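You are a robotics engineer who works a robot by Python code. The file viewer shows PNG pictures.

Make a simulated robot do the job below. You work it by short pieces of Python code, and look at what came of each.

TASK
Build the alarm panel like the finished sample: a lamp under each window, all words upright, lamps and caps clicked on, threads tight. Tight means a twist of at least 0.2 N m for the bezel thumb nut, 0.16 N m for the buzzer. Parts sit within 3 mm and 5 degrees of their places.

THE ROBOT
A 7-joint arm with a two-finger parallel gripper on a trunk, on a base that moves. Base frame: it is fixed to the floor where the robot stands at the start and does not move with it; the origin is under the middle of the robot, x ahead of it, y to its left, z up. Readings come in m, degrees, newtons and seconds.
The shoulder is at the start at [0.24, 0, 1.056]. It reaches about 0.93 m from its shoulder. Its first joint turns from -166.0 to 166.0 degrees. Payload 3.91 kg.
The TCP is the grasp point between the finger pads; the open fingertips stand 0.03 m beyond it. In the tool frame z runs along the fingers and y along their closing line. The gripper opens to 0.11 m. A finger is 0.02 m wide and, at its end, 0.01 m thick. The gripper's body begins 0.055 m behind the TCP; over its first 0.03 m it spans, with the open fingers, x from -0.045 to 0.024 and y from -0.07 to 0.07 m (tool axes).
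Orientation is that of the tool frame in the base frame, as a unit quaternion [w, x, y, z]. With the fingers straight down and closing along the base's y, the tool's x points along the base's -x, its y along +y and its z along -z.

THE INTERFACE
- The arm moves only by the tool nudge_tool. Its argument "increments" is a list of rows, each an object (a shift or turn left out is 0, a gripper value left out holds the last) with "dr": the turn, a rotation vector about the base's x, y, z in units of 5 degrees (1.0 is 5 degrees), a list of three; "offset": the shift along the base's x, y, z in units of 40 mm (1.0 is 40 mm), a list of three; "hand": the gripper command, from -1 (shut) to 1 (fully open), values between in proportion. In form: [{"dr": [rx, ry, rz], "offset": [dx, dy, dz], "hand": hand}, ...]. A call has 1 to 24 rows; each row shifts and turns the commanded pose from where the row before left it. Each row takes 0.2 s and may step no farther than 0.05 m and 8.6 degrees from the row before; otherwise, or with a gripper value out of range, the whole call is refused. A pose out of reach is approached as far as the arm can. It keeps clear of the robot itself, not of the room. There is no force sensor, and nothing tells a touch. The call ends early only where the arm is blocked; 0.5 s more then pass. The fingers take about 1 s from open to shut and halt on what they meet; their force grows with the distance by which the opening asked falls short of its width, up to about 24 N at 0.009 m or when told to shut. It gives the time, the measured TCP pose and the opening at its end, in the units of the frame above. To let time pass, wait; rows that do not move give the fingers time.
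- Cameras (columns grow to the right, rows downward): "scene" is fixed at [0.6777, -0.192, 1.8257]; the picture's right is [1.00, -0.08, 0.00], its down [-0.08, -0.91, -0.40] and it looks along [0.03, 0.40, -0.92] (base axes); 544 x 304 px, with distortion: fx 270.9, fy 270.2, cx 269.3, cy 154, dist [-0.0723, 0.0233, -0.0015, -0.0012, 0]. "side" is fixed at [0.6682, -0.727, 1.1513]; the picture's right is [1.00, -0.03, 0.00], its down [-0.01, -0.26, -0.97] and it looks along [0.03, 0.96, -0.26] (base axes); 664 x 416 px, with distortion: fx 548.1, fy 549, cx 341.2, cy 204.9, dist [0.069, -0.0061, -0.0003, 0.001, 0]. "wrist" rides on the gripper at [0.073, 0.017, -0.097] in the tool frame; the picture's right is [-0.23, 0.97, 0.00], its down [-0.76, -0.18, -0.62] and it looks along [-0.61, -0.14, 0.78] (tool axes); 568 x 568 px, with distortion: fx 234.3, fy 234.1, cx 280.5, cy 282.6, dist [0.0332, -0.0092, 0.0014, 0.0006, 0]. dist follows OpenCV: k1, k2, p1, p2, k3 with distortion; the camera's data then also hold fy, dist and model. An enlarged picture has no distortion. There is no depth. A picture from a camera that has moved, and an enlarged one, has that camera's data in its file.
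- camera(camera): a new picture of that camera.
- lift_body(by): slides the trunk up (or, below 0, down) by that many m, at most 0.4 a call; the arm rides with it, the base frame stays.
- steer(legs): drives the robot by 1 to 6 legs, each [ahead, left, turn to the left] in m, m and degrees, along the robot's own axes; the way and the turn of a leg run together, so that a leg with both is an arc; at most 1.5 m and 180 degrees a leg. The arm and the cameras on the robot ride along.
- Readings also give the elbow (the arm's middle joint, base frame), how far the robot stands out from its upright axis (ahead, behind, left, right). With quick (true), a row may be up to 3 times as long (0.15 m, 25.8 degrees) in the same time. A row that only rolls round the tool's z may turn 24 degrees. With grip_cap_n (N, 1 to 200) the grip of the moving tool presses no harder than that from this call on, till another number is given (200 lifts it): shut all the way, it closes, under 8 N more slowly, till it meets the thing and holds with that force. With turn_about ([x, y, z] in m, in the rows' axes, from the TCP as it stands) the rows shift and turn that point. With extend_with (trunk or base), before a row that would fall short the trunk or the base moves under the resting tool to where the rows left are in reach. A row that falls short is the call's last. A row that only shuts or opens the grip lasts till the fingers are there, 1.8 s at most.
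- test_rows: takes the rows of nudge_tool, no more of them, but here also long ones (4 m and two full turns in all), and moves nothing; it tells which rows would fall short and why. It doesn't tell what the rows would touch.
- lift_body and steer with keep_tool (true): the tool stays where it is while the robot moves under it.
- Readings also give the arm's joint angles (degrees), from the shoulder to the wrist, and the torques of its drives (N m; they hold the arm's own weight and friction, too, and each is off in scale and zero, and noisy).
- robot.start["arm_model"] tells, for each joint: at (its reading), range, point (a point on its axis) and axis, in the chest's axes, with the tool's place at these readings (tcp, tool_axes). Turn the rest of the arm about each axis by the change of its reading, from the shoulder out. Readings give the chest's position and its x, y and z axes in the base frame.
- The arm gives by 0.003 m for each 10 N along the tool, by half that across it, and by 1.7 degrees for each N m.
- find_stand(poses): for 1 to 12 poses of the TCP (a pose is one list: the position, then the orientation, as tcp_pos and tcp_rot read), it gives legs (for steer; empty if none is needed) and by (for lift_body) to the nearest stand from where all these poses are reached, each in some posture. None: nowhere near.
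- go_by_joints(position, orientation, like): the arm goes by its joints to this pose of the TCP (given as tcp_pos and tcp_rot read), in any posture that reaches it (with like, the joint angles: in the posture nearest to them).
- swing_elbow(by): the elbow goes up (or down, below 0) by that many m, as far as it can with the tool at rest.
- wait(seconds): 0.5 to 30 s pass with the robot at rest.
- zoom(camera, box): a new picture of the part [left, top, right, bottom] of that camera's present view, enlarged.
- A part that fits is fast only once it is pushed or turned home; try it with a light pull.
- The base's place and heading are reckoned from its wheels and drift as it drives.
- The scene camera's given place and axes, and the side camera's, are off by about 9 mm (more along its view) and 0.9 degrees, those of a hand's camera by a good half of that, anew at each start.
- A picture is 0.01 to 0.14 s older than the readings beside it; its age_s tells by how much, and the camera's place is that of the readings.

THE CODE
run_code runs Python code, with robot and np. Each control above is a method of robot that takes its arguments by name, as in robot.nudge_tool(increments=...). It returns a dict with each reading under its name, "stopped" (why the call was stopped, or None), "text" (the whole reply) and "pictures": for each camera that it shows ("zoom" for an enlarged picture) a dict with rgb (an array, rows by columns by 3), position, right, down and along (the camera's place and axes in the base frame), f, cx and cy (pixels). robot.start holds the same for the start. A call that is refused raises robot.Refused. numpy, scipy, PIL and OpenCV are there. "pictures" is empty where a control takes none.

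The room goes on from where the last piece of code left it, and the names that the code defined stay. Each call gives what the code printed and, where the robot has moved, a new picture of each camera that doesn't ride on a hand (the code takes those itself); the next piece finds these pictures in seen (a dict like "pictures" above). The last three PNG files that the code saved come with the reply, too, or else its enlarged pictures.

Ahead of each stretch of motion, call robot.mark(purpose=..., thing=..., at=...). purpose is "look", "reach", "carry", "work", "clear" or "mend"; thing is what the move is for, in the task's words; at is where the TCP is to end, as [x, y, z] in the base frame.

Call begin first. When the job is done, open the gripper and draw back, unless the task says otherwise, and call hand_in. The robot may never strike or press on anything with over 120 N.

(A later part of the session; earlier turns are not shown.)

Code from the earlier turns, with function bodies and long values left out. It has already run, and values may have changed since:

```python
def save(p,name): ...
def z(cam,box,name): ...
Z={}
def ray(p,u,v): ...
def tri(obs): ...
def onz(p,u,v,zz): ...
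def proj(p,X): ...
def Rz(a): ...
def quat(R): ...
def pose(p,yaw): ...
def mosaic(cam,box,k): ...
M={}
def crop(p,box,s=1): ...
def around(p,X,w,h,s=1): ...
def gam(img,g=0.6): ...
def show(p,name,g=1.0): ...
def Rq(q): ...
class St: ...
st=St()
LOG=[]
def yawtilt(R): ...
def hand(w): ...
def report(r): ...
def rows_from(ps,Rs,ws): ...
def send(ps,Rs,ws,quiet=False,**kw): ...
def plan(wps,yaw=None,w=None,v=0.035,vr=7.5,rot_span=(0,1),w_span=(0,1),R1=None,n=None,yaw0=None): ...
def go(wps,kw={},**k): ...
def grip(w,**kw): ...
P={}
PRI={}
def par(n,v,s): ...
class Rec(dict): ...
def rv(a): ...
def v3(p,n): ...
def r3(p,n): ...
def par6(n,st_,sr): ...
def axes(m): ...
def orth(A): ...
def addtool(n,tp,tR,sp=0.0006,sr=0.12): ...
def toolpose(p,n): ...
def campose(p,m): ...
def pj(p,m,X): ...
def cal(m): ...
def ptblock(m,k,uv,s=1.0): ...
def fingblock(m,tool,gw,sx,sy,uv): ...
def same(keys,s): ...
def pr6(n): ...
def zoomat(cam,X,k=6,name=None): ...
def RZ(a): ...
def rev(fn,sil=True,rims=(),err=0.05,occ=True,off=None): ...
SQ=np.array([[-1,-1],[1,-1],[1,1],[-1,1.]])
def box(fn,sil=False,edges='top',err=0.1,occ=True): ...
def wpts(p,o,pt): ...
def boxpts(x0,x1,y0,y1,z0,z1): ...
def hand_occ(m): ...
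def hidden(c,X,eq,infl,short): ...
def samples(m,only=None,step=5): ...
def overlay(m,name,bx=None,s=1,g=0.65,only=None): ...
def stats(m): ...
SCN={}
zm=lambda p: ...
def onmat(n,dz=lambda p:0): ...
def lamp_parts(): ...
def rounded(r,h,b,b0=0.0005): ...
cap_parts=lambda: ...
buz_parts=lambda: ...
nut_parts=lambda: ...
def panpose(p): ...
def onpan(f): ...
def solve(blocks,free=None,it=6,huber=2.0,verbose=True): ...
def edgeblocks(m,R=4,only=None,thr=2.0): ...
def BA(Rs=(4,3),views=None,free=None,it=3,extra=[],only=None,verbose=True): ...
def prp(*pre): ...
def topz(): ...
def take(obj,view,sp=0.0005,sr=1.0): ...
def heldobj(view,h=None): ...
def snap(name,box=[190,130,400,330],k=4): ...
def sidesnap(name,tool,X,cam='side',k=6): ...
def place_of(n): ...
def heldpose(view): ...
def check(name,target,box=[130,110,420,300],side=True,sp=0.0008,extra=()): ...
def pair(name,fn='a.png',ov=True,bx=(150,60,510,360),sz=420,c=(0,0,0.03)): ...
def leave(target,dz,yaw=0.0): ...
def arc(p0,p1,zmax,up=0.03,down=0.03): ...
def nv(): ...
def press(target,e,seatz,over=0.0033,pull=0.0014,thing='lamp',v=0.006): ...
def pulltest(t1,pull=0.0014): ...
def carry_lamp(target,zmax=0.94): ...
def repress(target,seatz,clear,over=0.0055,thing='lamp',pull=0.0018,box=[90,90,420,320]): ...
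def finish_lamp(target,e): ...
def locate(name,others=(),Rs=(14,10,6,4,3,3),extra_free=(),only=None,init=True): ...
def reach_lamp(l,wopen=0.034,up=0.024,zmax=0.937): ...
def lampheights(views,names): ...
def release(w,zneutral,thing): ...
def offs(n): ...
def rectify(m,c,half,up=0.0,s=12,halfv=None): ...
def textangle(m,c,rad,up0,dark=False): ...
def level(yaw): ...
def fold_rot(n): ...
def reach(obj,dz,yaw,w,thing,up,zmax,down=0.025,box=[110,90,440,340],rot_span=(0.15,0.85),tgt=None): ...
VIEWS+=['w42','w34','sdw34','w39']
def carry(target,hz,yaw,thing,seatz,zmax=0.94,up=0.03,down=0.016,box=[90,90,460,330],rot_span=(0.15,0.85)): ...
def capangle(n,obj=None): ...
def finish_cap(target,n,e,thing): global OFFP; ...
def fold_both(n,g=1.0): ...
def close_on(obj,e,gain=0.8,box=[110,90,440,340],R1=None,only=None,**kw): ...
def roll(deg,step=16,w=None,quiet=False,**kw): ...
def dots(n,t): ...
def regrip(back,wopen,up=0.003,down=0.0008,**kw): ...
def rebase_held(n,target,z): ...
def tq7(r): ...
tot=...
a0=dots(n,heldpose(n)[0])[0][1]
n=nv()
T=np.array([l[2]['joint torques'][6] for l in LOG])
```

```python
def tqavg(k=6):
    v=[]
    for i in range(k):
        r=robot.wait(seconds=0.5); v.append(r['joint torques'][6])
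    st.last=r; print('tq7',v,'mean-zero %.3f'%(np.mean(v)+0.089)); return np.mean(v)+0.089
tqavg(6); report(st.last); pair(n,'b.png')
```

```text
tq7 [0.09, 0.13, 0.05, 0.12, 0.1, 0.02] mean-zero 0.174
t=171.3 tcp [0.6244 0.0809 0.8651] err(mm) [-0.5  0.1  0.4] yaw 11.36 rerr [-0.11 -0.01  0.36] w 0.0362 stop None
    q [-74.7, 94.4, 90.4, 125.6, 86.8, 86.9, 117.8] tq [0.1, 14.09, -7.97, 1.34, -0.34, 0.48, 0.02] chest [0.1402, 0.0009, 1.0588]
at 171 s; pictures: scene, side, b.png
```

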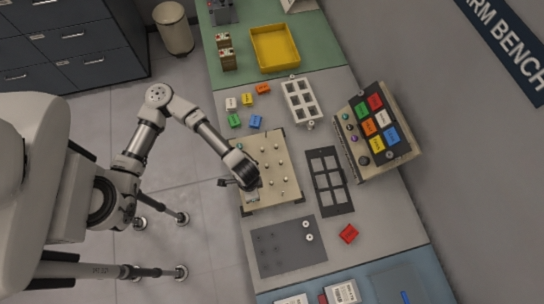

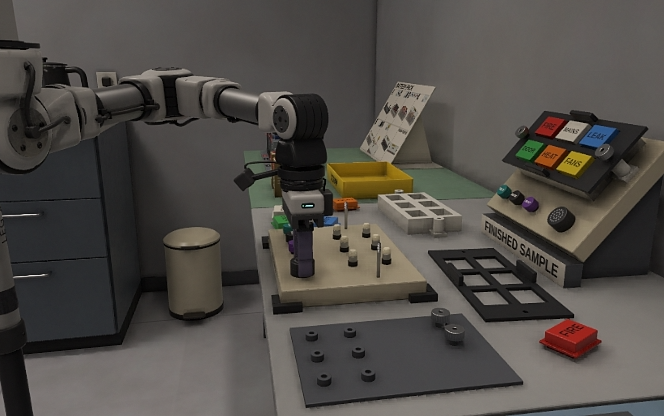

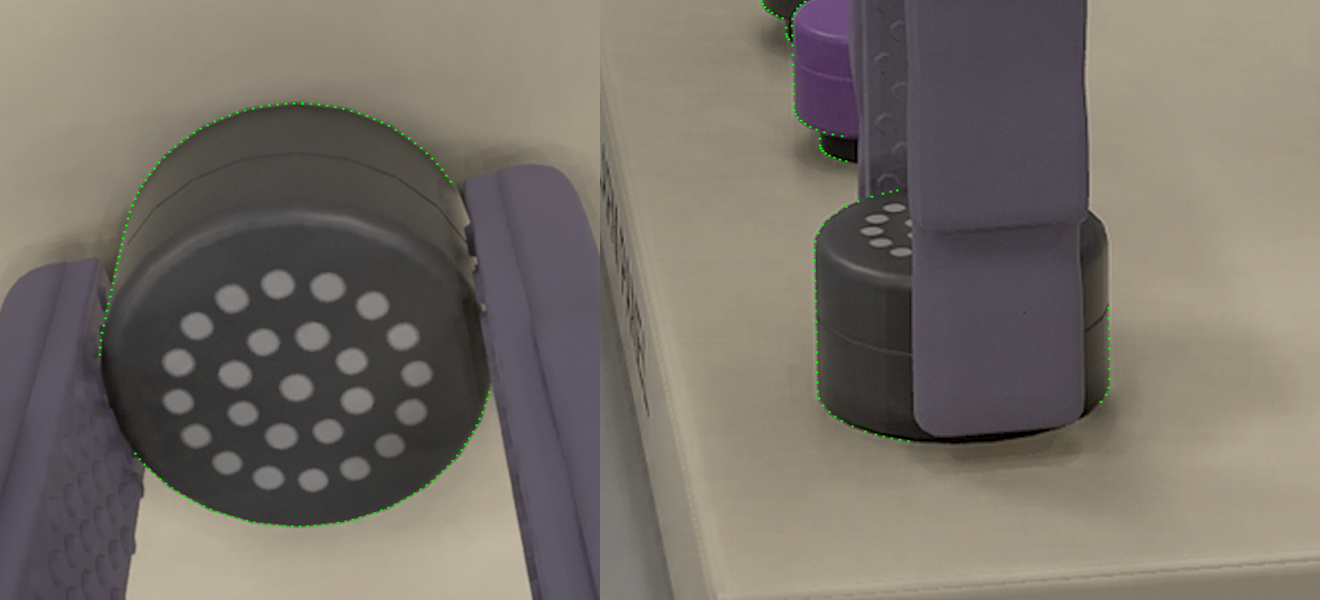

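```python
a0=dots(n,heldpose(n)[0])[0][1]
r=grip(0.0,grip_cap_n=200,quiet=True)
r=roll(20,step=7)
n=nv(); e=check(n,'bs',box=[110,90,500,350],sp=0.001); print(dots(n,heldpose(n)[0]),'expected',(a0-20)%45,'before',a0)
tqavg(3); pair(n,'b.png')
```

```text
t=173.0 tcp [0.6237 0.0807 0.8651] err(mm) [-1.2 -0.1  0.4] yaw -8.49 rerr [0.01 0.11 0.51] w 0.0363 stop None
    q [-74.6, 94.2, 90.4, 125.6, 86.8, 87.3, 137.7] tq [0.47, 14.68, -8.81, 1.02, 0.1, -0.01, 0.16] chest [0.1401, 0.0009, 1.0588]
n 903 params 12 median|r| 0.47 >3: 0.012
w70 tool [0.6232 0.0796 0.8646] vs cmd [-1.75 -1.15 -0.04] vs reading [-0.54 -1.06 -0.46] rot vs cmd [0.14 0.12 0.47]
  part-target mm [-0.3  -0.12 -0.16] axis [ 0.002 -0.004  1.   ] in hand [ 0.33  0.   34.98]
[(8, 23.1), (16, 0.6)] expected 9.100000000000001 before 29.1
tq7 [0.19, 0.14, 0.17] mean-zero 0.256
at 175 s; pictures: scene, side, b.png
```

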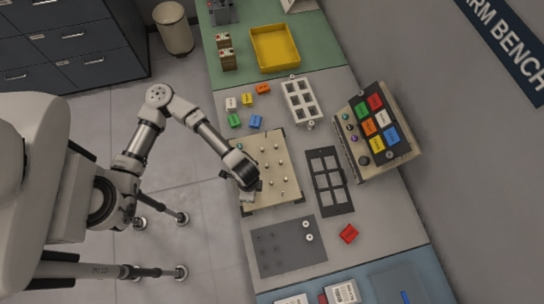

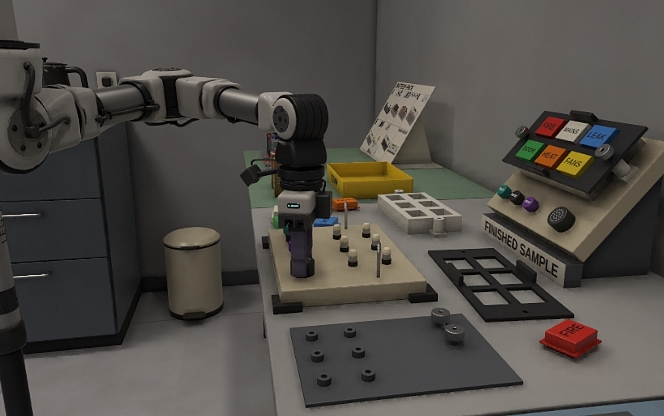

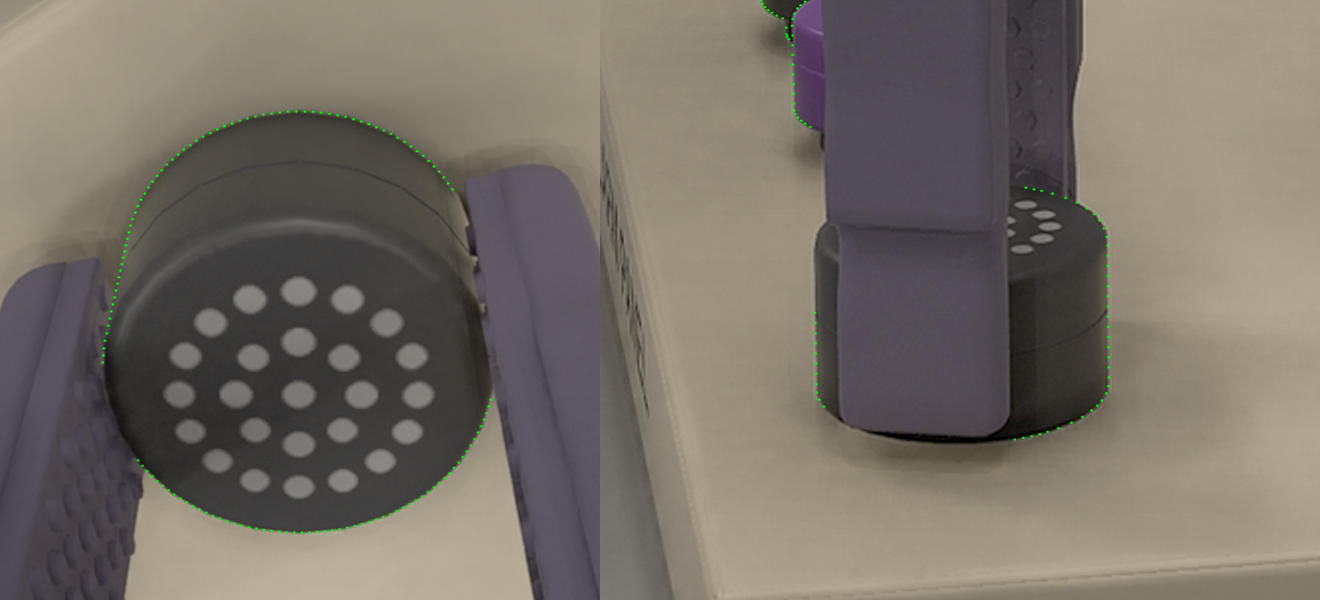

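```python
sc,sd=cal(M['scene0']),cal(M['side0'])
def T2(a,b,za='d5'):
    return tri([(sc,*a),(cal(dict(Z[za],cam='side')),*b)])
for k,a,b in (('nl',(497,348),(261,247)),('nr',(661,303),(587,227)),('fl',(405,102),(78,99)),('fr',(559,67),(359,85)),('h1',(475.5,63),(206,74)),('h2',(590,344),(447,241)),
              ('c_nl',(506,326),(287,234)),('c_nr',(563,311),(384,228)),('c_fl',(489,266),(239,197)),('c_fr',(544,251),(334,192)),('ear_l',(574,383),(420,341)),('ear_r',(608,373),(497,335))):
    print('grid',k,*T2(a,b))
for k,a,b in (('nl',(656,918),(239,262)),('nr',(857,879),(527,243)),('fl',(548,511),(48,37)),('fr',(730,480),(267,28)),('h1',(644,514),(167,41)),('h2',(751,878.5),(369,237)),('c_nl',(663,850),(235,217)),('c_nr',(727,838),(324,212)),('c_fl',(639,765),(192,165)),('c_fr',(704,753),(276,160))):
    print('bezel',k,*T2(a,b,'d6'))
show(crop(M['scene0'],[540,460,900,1110],2),'a.png',0.55)
show(around(sd,[0.95,0.03,0.81],1150,720,1.2),'b.png',0.55)
show(crop(M['scene0'],[50,80,370,400],3),'c.png',0.9)
```

```text
grid nl [0.826  0.362  0.8343] [0.81, 0.81]
grid nr [0.9438 0.3892 0.8334] [0.5, 0.5]
grid fl [0.7826 0.5734 0.8343] [0.45, 0.45]
grid fr [0.8996 0.5962 0.8345] [0.11, 0.11]
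grid h1 [0.8376 0.602  0.8377] [0.23, 0.23]
grid h2 [0.8889 0.3585 0.8374] [0.35, 0.35]
grid c_nl [0.8358 0.3789 0.834 ] [2.32, 2.32]
grid c_nr [0.8738 0.3882 0.8335] [0.56, 0.56]
grid c_fl [0.8278 0.4284 0.8336] [0.38, 0.38]
grid c_fr [0.8659 0.4383 0.8328] [1.86, 1.86]
grid ear_l [0.8797 0.3459 0.806 ] [0.41, 0.41]
grid ear_r [0.9057 0.3518 0.8061] [0.79, 0.79]
bezel nl [ 0.8802 -0.0245  0.8038] [0.45, 0.45]
bezel nr [ 1.0071 -0.011   0.8051] [0.46, 0.46]
bezel fl [0.8489 0.2503 0.8055] [0.3, 0.3]
bezel fr [0.976  0.2633 0.8058] [0.16, 0.16]
bezel h1 [0.9138 0.2429 0.8055] [0.23, 0.23]
bezel h2 [ 0.9416 -0.0056  0.8057] [0.13, 0.13]
bezel c_nl [0.8902 0.0164 0.805 ] [0.12, 0.12]
bezel c_nr [0.931  0.0206 0.8052] [0.2, 0.2]
bezel c_fl [0.8841 0.0708 0.8059] [0.59, 0.59]
bezel c_fr [0.9257 0.0753 0.8063] [0.12, 0.12]
at 175 s; pictures: a.png, b.png, c.png
```

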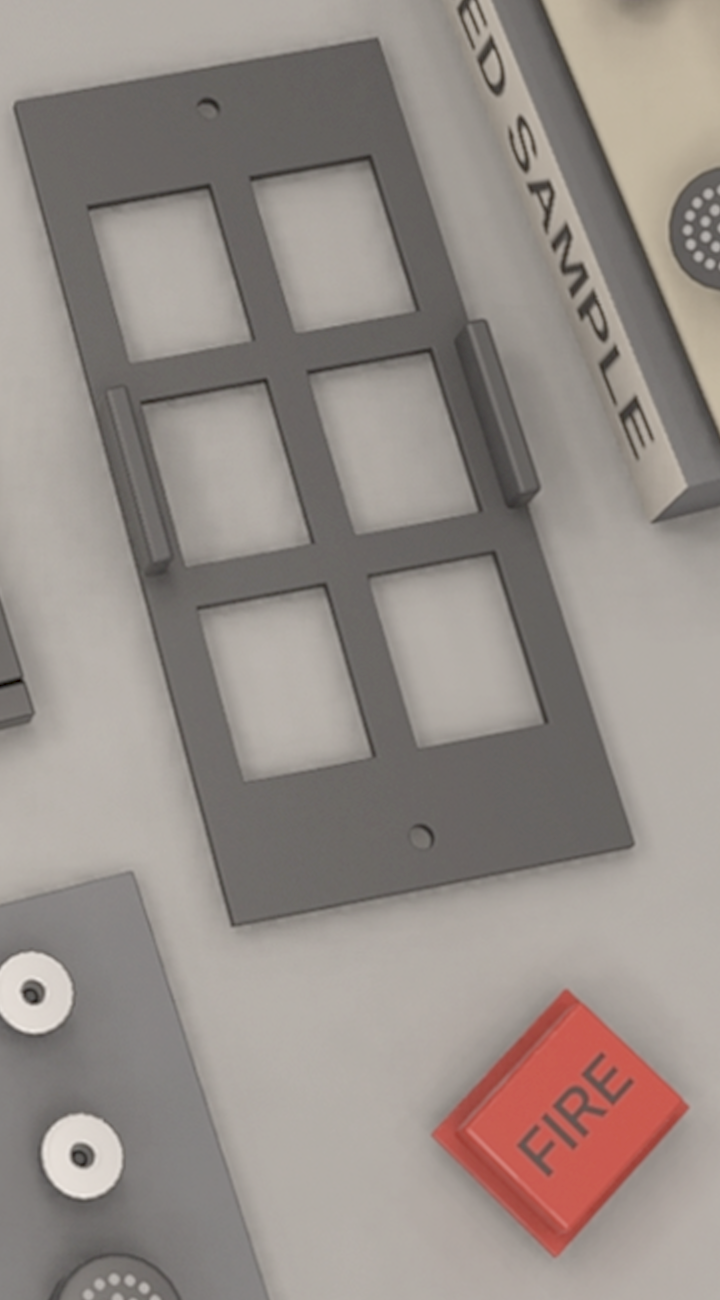

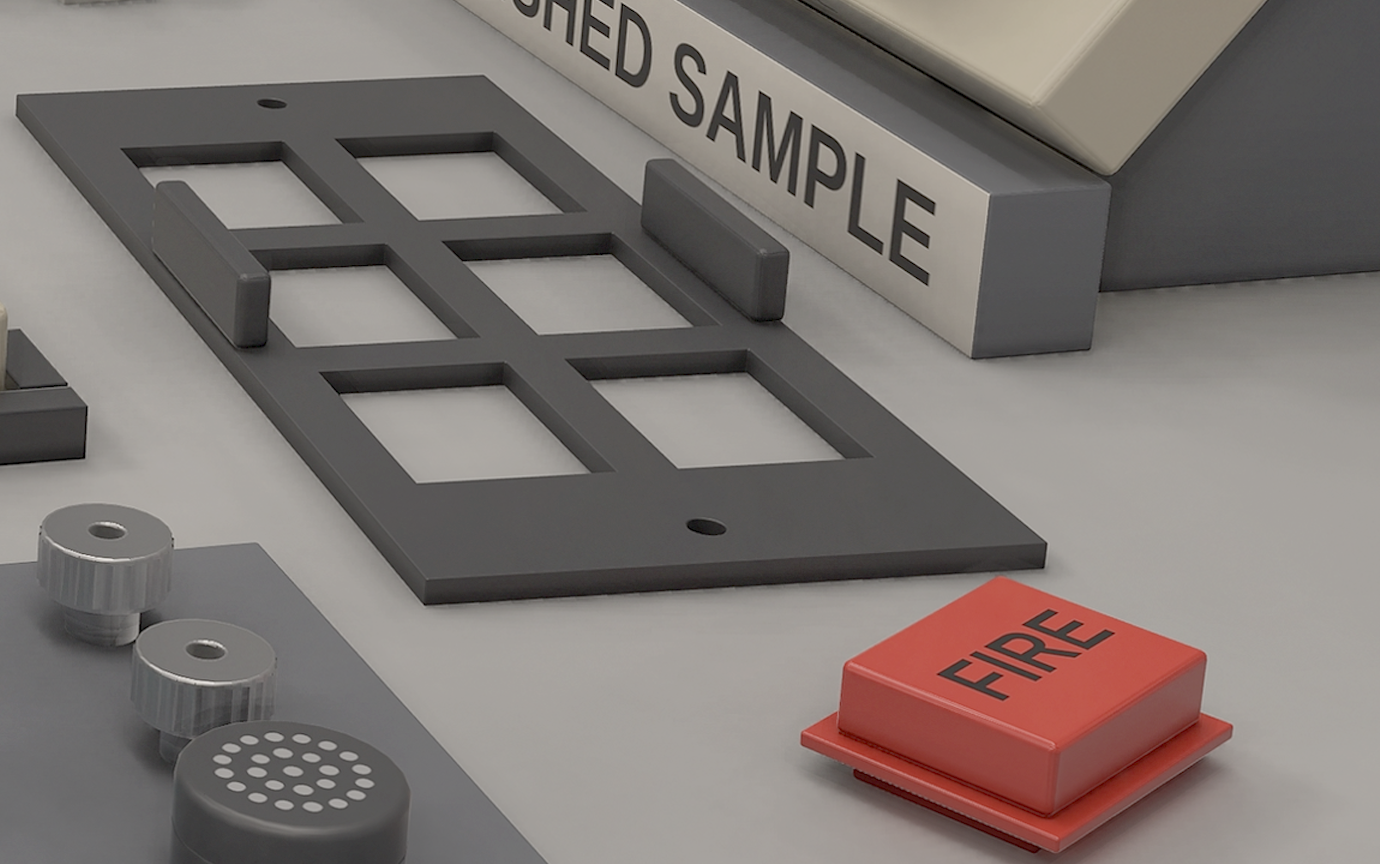

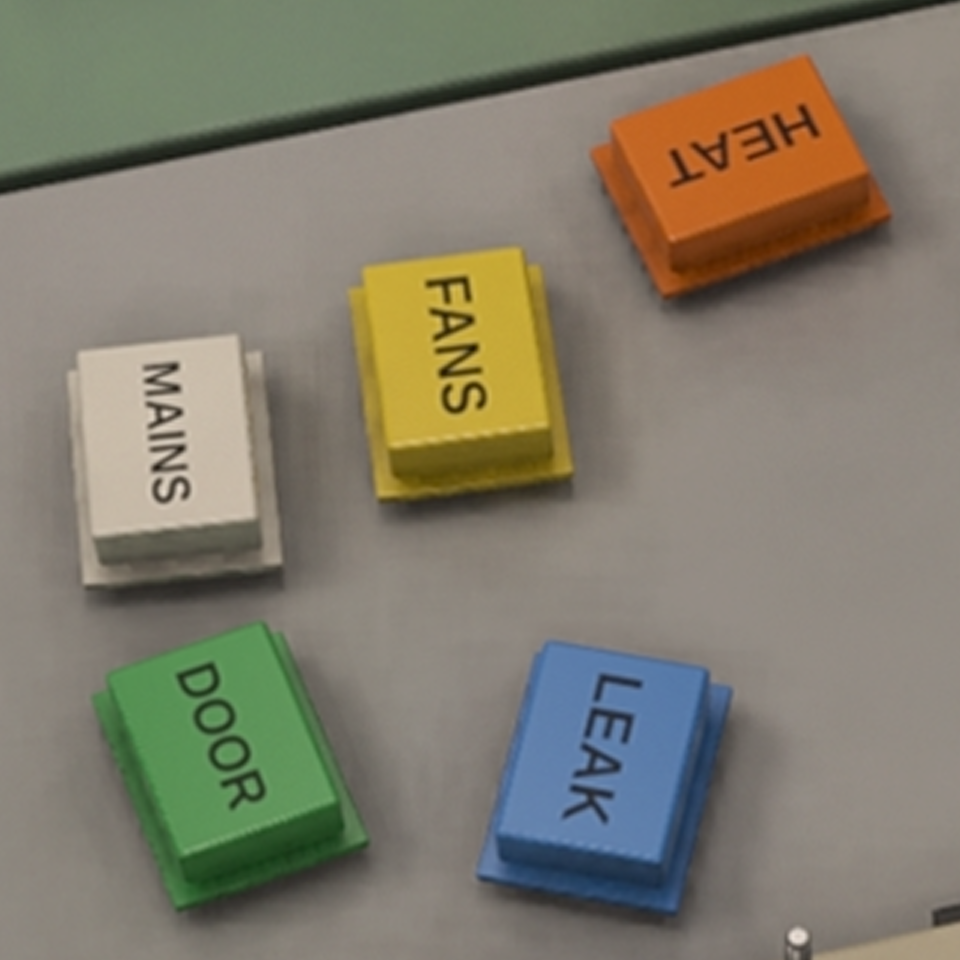

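```python
def ontable(n): return lambda p:(np.array([p[n+'.x'],p[n+'.y'],p['zt']]),RZ(p[n+'.t']))
def rect(fn,err=0.08):
    def pts(p):
        cx,cy,hx,hy,zz=fn(p); return np.c_[SQ*[hx,hy]+[cx,cy],np.full(4,zz)]
    return dict(pts=pts,sil=False,edges=[(i,(i+1)%4) for i in range(4)],err=err,occ=False)
for k,v in dict(hx=.060,hy=.108,h=.0335,cx=.0195,cy=.0255,rs=.008,hs=.037,rh=.0036,ex=.013,ey=.138,eh=.0055).items(): par('gd.'+k,v,0.001)
par('grid.x',0.8632,0.005); par('grid.y',0.4803,0.005); par('grid.t',np.radians(11.85),0.02)
def grid_parts():
    L=[box(lambda p:(0,0,p['gd.hx'],p['gd.hy'],0,p['gd.h']),sil=True,edges='top vert',err=0.08)]
    for su in (-1,1):
        for sv in (-1,0,1): L.append(rect(lambda p,su=su,sv=sv:(su*p['pan.du'],sv*p['pan.dv'],p['gd.cx'],p['gd.cy'],p['gd.h']+0.00001)))
    for sv in (-1,1):
        off=lambda p,sv=sv:np.array([0,sv*p['pan.st'],0])
        L.append(rev(lambda p:[(p['gd.rs'],p['gd.eh']),(p['gd.rs'],p['gd.hs'])],off=off,err=0.08))
        L.append(rev(lambda p:[(p['gd.rh'],p['gd.hs'])],sil=False,rims=[0],occ=False,off=off,err=0.05))
        L.append(box(lambda p,sv=sv:(0,sv*(p['gd.hy']+p['gd.ey'])/2,p['gd.ex'],(p['gd.ey']-p['gd.hy'])/2,0,p['gd.eh']),edges='top',err=0.1))
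    return L
SCN['grid']=dict(pose=ontable('grid'),parts=grid_parts())
for k,v in dict(hx=.064,hy=.138,h=.005,cx=.021,cy=.0275,rh=.0042,tu=.060,tt=.003,tl=.030,th=.019).items(): par('bd.'+k,v,0.001)
par('bezel.x',0.9277,0.005); par('bezel.y',0.1187,0.005); par('bezel.t',np.radians(6.4),0.02)
def bezel_parts():
    L=[box(lambda p:(0,0,p['bd.hx'],p['bd.hy'],0,p['bd.h']),sil=True,edges='',err=0.08)]
    for su in (-1,1):
        for sv in (-1,0,1): L.append(rect(lambda p,su=su,sv=sv:(su*p['pan.du'],sv*p['pan.dv'],p['bd.cx'],p['bd.cy'],p['bd.h']+0.00001)))
        L.append(rev(lambda p:[(p['bd.rh'],p['bd.h'])],sil=False,rims=[0],occ=False,off=lambda p,su=su:np.array([0,su*p['pan.st'],0]),err=0.05))
        L.append(box(lambda p,su=su:(su*p['bd.tu'],0,p['bd.tt'],p['bd.tl'],p['bd.h'],p['bd.th']),sil=True,edges='',err=0.3))
    return L
SCN['bezel']=dict(pose=ontable('bezel'),parts=bezel_parts())
for k,v in dict(bx=.020,by=.026,h=.023,fx=.024,fy=.030,f0=.006,f1=.009,sx=.0175,sy=.0235).items(): par('wd.'+k,v,0.001)
def win_parts(): return [box(lambda p:(0,0,p['wd.bx'],p['wd.by'],p['wd.f1'],p['wd.h']),sil=True,edges='',err=0.25),box(lambda p:(0,0,p['wd.fx'],p['wd.fy'],p['wd.f0'],p['wd.f1']),sil=True,edges='',err=0.08),box(lambda p:(0,0,p['wd.sx'],p['wd.sy'],0,p['wd.f0']),sil=True,edges='',err=0.2)]
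cq=cal(crop(M['scene0'],[50,80,370,400],3)); fq=cal(crop(M['scene0'],[540,460,900,1110],2))
# top corners: top-left, top-right, bottom-right, bottom-left of the word
WC={'MAINS':(cq,[(240,335),(259,518),(96,536),(77,353)]),'FANS':(cq,[(522,247),(551,428),(391,446),(363,268)]),'HEAT':(cq,[(869,174),(670,243),(609,123),(807,56)]),
    'DOOR':(cq,[(264,622),(339,802),(180,858),(107,673)]),'LEAK':(cq,[(710,670),(664,866),(498,834),(548,640)]),'FIRE':(fq,[(459,1131),(577,1003),(688,1107),(568,1236)])}
for k,(c,uv) in WC.items():
    X=np.array([onz(c,u,v,P['zt']+0.023) for u,v in uv]); rd=(X[1]+X[2]-X[0]-X[3])/2; up=(X[0]+X[1]-X[2]-X[3])/2
    a=np.arctan2(rd[1],rd[0])+np.pi/2; print(k,X.mean(0),'up %.1f %.1f'%(np.degrees(a),np.degrees(np.arctan2(up[1],up[0]))),np.linalg.norm(rd).round(4),np.linalg.norm(up).round(4))
    par(k+'.x',X.mean(0)[0],0.004); par(k+'.y',X.mean(0)[1],0.004); par(k+'.t',a,0.05); SCN[k]=dict(pose=ontable(k),parts=win_parts())
NEW=['grid','bezel']+list(WC)
for v in ('scene0','side0','w4'):
    for k in NEW: M[v]['scn'][k]=SCN[k]
def panelbody():
    return box(lambda p:(p['pb.u'],0,p['pb.hx'],p['pb.hy'],-p['pan.h'],0),sil=False,edges='',err=0.3)
for k,v in dict(u=-.0325,hx=.109,hy=.150).items(): par('pb.'+k,v,0.002)
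SCN['panel']=dict(pose=panpose,parts=[panelbody()]); M['side0']['scn']['panel']=SCN['panel']
BA((6,5,4,3,3),views=['scene0','side0','w4'],free=lambda k:k.startswith(('gd.','bd.','wd.')+tuple(x+'.' for x in NEW)),only=lambda k:k in NEW)
prp('gd.','bd.','wd.',*[x+'.' for x in NEW])
overlay(M['scene0'],'a.png',[50,30,700,420],2); u,v=proj(sd,[0.78,0.48,0.82])[0]; overlay(M['side0'],'b.png',[u-700,v-200,u+560,v+200],1.3); u,v=proj(sd,[0.95,0.03,0.81])[0]; overlay(M['side0'],'c.png',[u-575,v-360,u+575,v+400],1)
```

```text
MAINS [0.559  0.4906 0.8234] up 3.6 3.0 0.0524 0.039
FANS [0.629  0.5105 0.8234] up 4.8 3.9 0.0525 0.0387
HEAT [0.701  0.5633 0.8234] up -71.7 -71.1 0.0528 0.0389
DOOR [0.5696 0.406  0.8234] up 17.4 17.2 0.0527 0.0387
LEAK [0.6581 0.3954 0.8234] up -15.5 -16.7 0.0531 0.0391
FIRE [ 0.9659 -0.0933  0.8234] up 128.2 129.7 0.0533 0.0411
n 4851 params 54 median|r| 0.53 >3: 0.015
gd.hx 59.97, gd.hy 107.37, gd.h 33.79, gd.cx 18.00, gd.cy 24.92, gd.rs 10.73, gd.hs 37.02, gd.rh 3.94, gd.ex 14.03, gd.ey 139.59, gd.eh 7.74, grid.x 863.08, grid.y 480.96, grid.t 11.92, bd.hx 64.04, bd.hy 140.10, bd.h 5.30, bd.cx 21.36, bd.cy 28.37, bd.rh 3.70, bd.tu 59.83, bd.tt 3.26, bd.tl 29.55, bd.th 18.46, bezel.x 927.70, bezel.y 118.91, bezel.t 6.32, wd.bx 19.42, wd.by 26.57, wd.h 22.30, wd.fx 23.89, wd.fy 30.58, wd.f0 5.77, wd.f1 8.52, wd.sx 16.68, wd.sy 23.79, MAINS.x 558.49, MAINS.y 491.92, MAINS.t 2.97, FANS.x 628.83, FANS.y 511.67, FANS.t 4.52, HEAT.x 701.19, HEAT.y 565.25, HEAT.t -71.19, DOOR.x 569.51, DOOR.y 407.06, DOOR.t 17.45, LEAK.x 657.83, LEAK.y 396.39, LEAK.t -15.62, FIRE.x 966.45, FIRE.y -92.62, FIRE.t 128.85
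at 175 s; pictures: a.png, b.png, c.png
```

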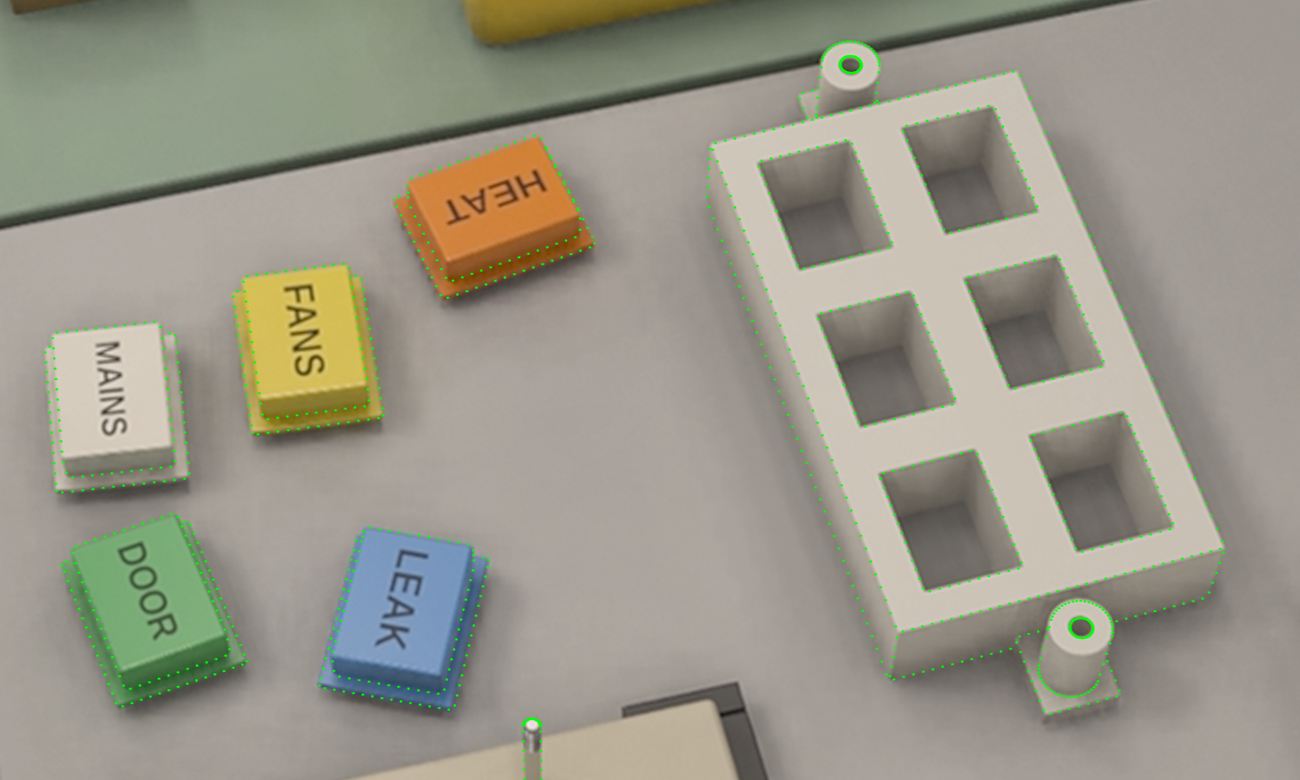

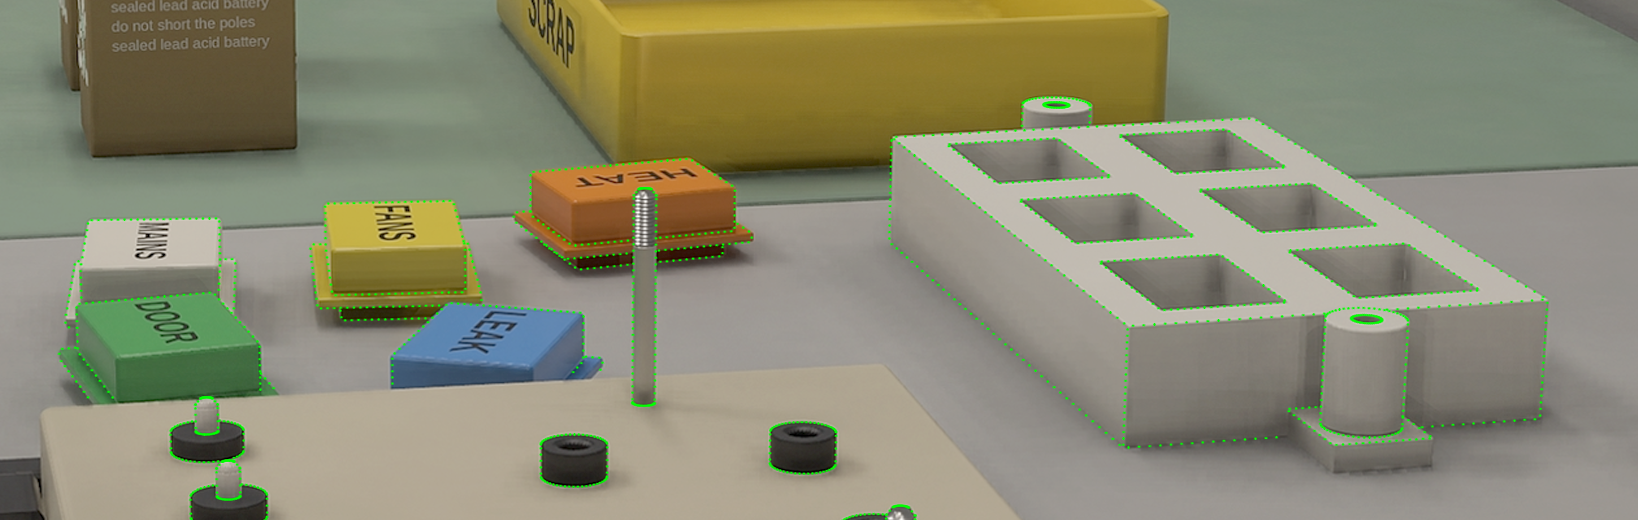

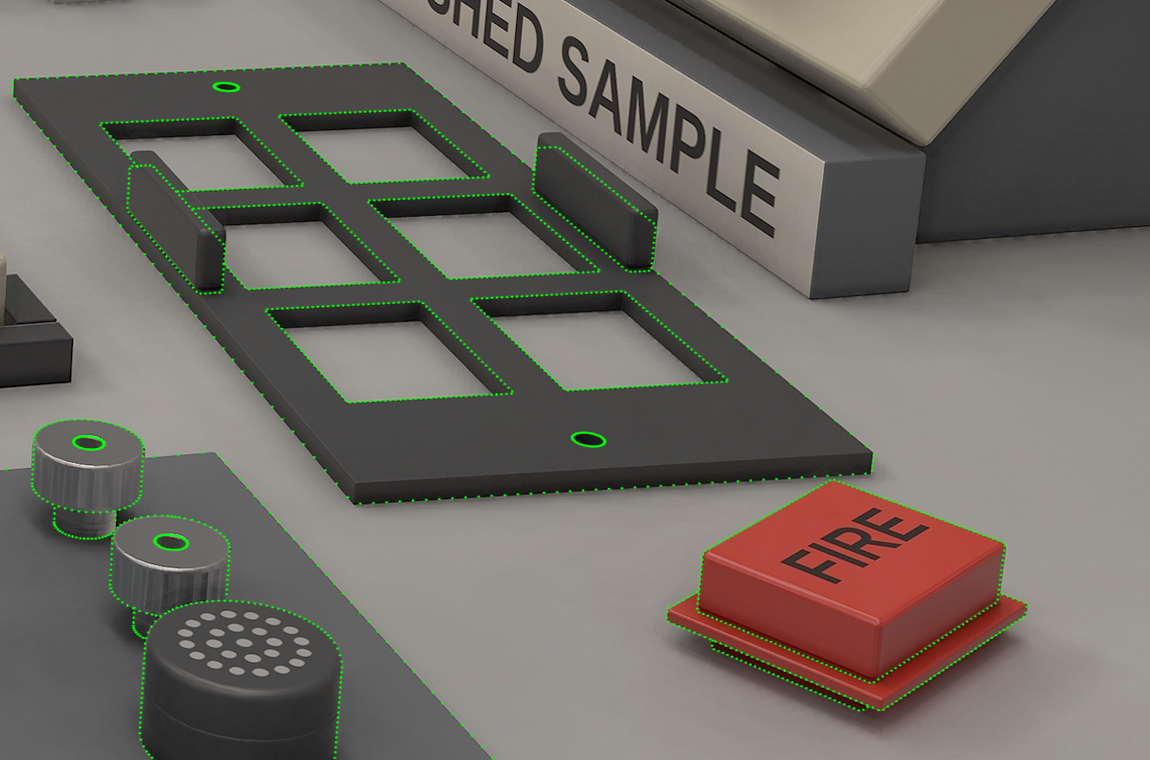

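```python
par('bd.th',0.022,0.001)
BUZ_A=dots(n,heldpose(n)[0])
robot.mark(purpose='clear',thing='buzzer',at=[0.625,0.09,0.955])
send([st.p]*2,[st.R]*2,[0.052]*2,quiet=True); leave('bs',0.0)
go([st.p+[0,0,0.03],st.p+[0.004,0.012,0.095]],yaw=45,R1=level(45),rot_span=(0.0,1.0),w=0.036,w_span=(0.5,1))
robot.mark(purpose='reach',thing='light grid',at=[0.863,0.481,0.857])
r=robot.steer(legs=[[0.10,0.12,0.0]]); print(r['text'])
```

```text
t=177.8 tcp [0.627  0.0929 0.96  ] err(mm) [-1.9  0.1  0.3] yaw 45.18 rerr [0.11 0.04 0.18] w 0.0363 stop None
    q [-76.4, 103.8, 80.3, 121.8, 73.4, 90.8, 88.3] tq [0.2, 14.18, -8.63, -1.05, -0.07, 0.01, -0.1] chest [0.14, 0.0009, 1.0588]
clock: 179.7
tcp_pos: [0.7286, 0.21, 0.9591]
tcp_rot: [0.001, -0.382, 0.924, 0.001]
grip_width: 0.0363
joint angles: [-76.4, 103.8, 80.4, 121.8, 73.4, 90.7, 88.4]
joint torques: [0.32, 14.07, -8.46, -0.57, -0.03, -0.04, -0.1]
elbow: [0.4571, 0.4482, 1.1474]
trunk travel left (down, up): [-0.574, 0.109]
robot x, y, heading: [0.1002, 0.119, -0.2]
stands out: [0.684, 0.34, 0.404, 0.34]
chest position: [0.241, 0.1188, 1.0587]
chest axes: [[1.0, -0.0014, -0.0002], [0.0014, 1.0, -0.0001], [0.0002, 0.0001, 1.0]]
at 180 s; pictures: scene, side
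```

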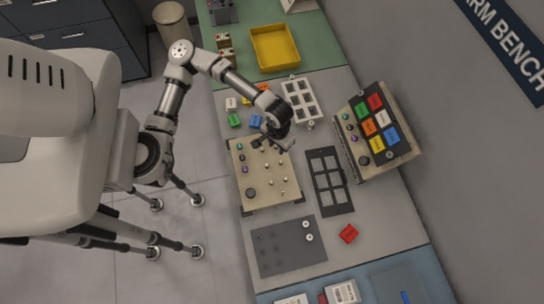

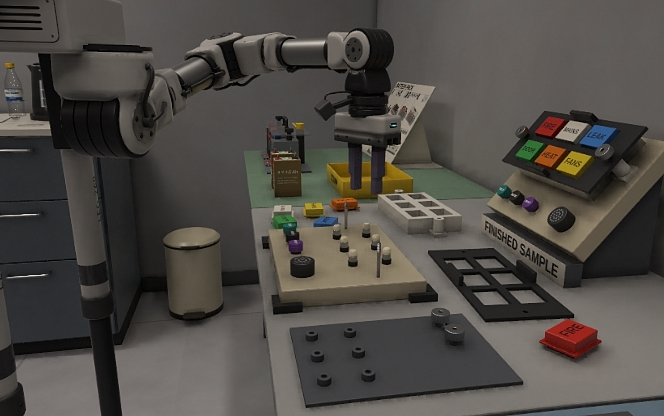

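```python
st.last=r; st.p=st.p+[0.1005,0.1185,0]; st.R=level(45)
OFFA=np.array([-0.0014,0,0])
n=nv(); m=snap(n,[40,40,540,360]); locate(n,Rs=(20,14,10,6,4,3,3)); n_st=n
q=mosaic('side',[275,205,410,290],6); q.update(tool=n,gw=0.036,scn=dict(SCN)); M['side1']=q
for k in ('MUTE','TEST','RESET'): PRI[k+'.sz']=(0.005,0.002)
lampheights(['side1',n],['l1','l2','l3','l4','l5','l6'])
BA((4,3),views=['side1'],free=lambda k:k.endswith('.sz'),only=lambda k:k in('MUTE','TEST','RESET','buz'),verbose=False); prp('MUTE.sz','TEST.sz','RESET.sz','buz.sz')
overlay(m,'a.png',[0,0,m['rgb'].shape[1],m['rgb'].shape[0]],0.7); show(crop(q,[0,0,q['rgb'].shape[1],q['rgb'].shape[0]],1.5),'b.png',0.6)
```

```text
n 2481 params 6 median|r| 0.68 >3: 0.058
w71 tool [0.7287 0.2107 0.9597] vs cmd [-0.74 -0.58  0.03] vs reading [0.08 0.7  0.61] rot vs cmd [ 0.09 -0.04 -0.12]
{'l1': 8.02, 'l2': 8.0, 'l3': 8.07, 'l4': 8.02, 'l5': 8.05, 'l6': 8.0}
MUTE.sz 4.90, RESET.sz 4.85, TEST.sz 4.87, buz.sz -0.19
at 180 s; pictures: a.png, b.png
```

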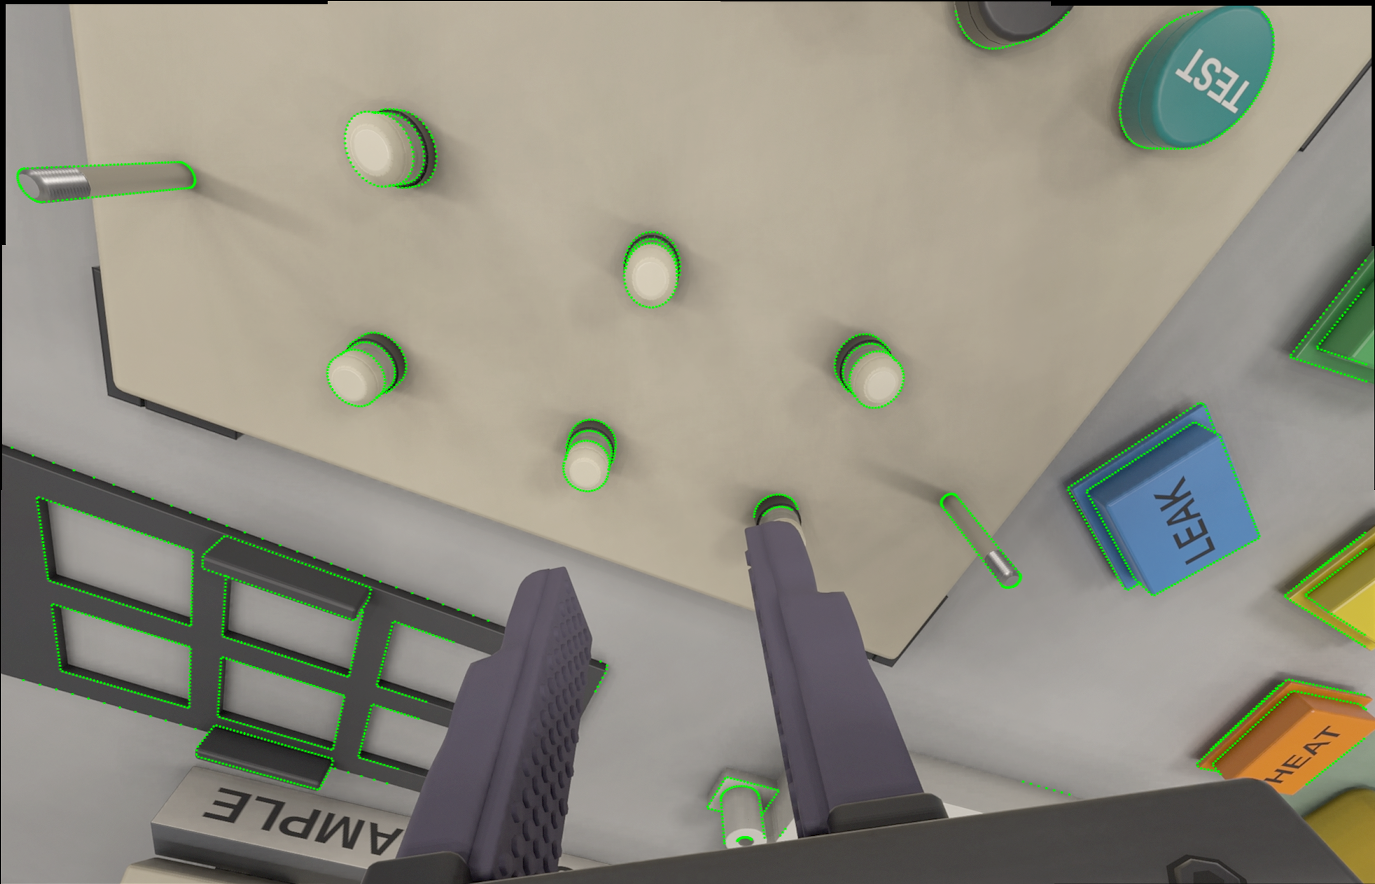

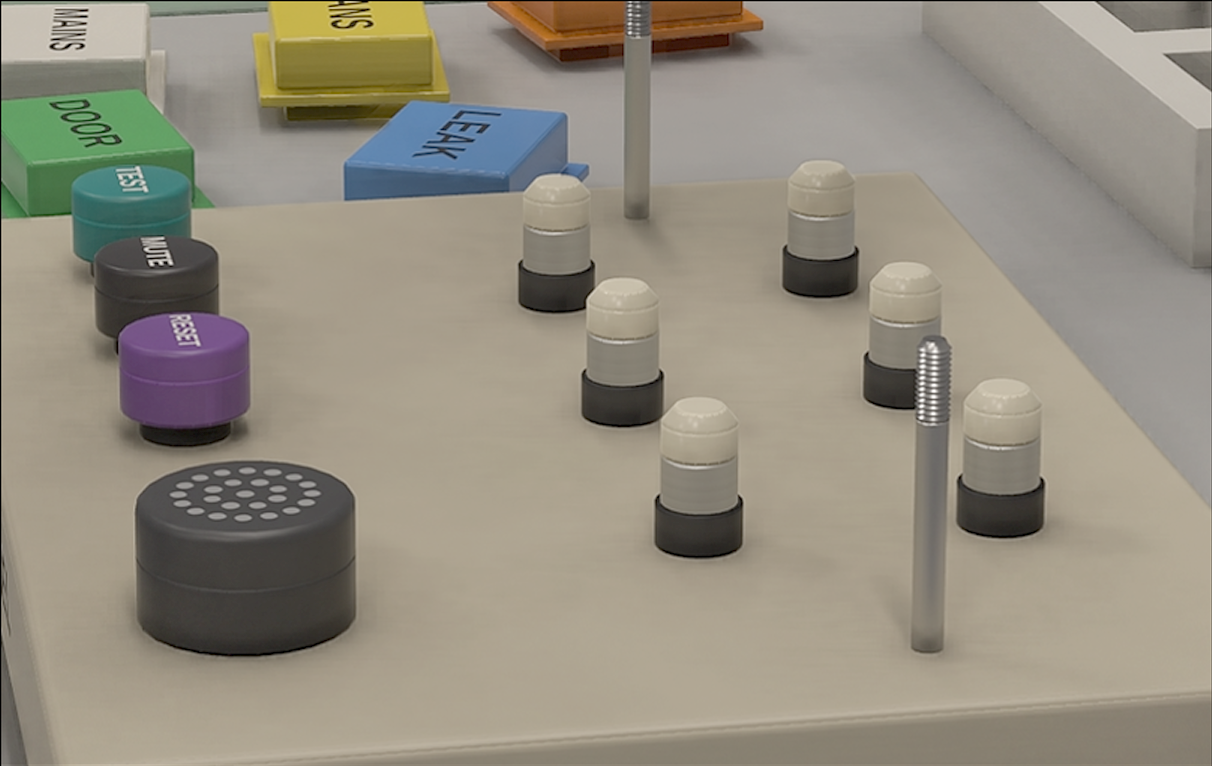

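```python
for l in range(1,7): par('l%d.sz'%l,0.00803,0.0001)
for k in ('MUTE','TEST','RESET'): par(k+'.sz',0.0049,0.0002)
for c in 'xyz': PRI[n_st+'.'+c]=(0,0.0015)
VIEWS+=[n_st,'side1']; BA((4,3)); pr6('he.'); prp('zt','pan.x','pan.y','pan.t','pan.h','grid.','bezel.','gd.','wd.','bd.',*[k+'.' for k in WC])
PY=np.degrees(P['pan.t']); OFFA=np.array([-0.001,-0.0004,0.0])
tgt=place_of('grid')+[0,0,P['gd.h']-0.0075+0.03]; gy=np.degrees(P['grid.t'])+90
robot.mark(purpose='reach',thing='light grid',at=list(tgt))
go([[0.80,0.36,0.955],tgt-OFFA+[-0.006,-0.012,0.06],tgt-OFFA+[0,0,0.025],tgt-OFFA],v=0.04,yaw=gy,R1=level(gy),rot_span=(0,0.75))
n=nv(); m=snap(n,[60,10,500,360]); t,R=locate(n); e=t-tgt; print(e*1000)
overlay(m,'a.png',[0,0,m['rgb'].shape[1],m['rgb'].shape[0]],0.7,g=0.9)
```

```text
n 21087 params 334 median|r| 0.40 >3: 0.027
he. [-0.3   0.93  5.36] [ 0.31 -0.09  0.12] sig [0.19 0.18 0.27] [0.04 0.04 0.07]
zt 800.57, pan.x 717.90, pan.y 187.00, pan.t 9.65, pan.h 29.52, gd.hx 59.95, gd.hy 107.76, gd.h 33.45, gd.cx 18.00, gd.cy 24.99, gd.rs 10.84, gd.hs 36.70, gd.rh 3.91, gd.ex 14.04, gd.ey 139.90, gd.eh 7.49, grid.x 863.19, grid.y 481.46, grid.t 11.86, bd.hx 63.86, bd.hy 139.90, bd.h 5.41, bd.cx 21.31, bd.cy 28.36, bd.rh 3.70, bd.tu 59.95, bd.tt 3.24, bd.tl 29.48, bd.th 23.15, bezel.x 927.27, bezel.y 118.59, bezel.t 6.29, wd.bx 19.50, wd.by 26.74, wd.h 22.11, wd.fx 23.86, wd.fy 30.81, wd.f0 5.72, wd.f1 8.27, wd.sx 16.45, wd.sy 23.76, MAINS.x 558.51, MAINS.y 492.23, MAINS.t 3.17, FANS.x 629.00, FANS.y 511.74, FANS.t 4.44, HEAT.x 701.39, HEAT.y 565.39, HEAT.t -71.28, DOOR.x 569.61, DOOR.y 406.84, DOOR.t 17.44, LEAK.x 657.59, LEAK.y 396.42, LEAK.t -16.01, FIRE.x 966.06, FIRE.y -92.38, FIRE.t 128.79
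t=182.9 tcp [0.864  0.4822 0.8547] err(mm) [-0.2  0.3 -1.8] yaw 101.86 rerr [ 0.38  0.28 -0.01] w 0.0363 stop None
    q [-68.3, 95.0, 97.1, 67.7, 83.0, 85.6, 79.3] tq [-0.3, 21.2, -8.67, 0.64, 0.1, -0.15, -0.12] chest [0.2411, 0.1191, 1.0587]
n 762 params 6 median|r| 0.92 >3: 0.017
w72 tool [0.8633 0.4823 0.856 ] vs cmd [-0.89  0.4  -0.54] vs reading [-0.7   0.06  1.28] rot vs cmd [ 0.3   0.31 -0.03]
[ 0.1066  0.8025 -0.5376]
at 183 s; pictures: scene, side, a.png
```

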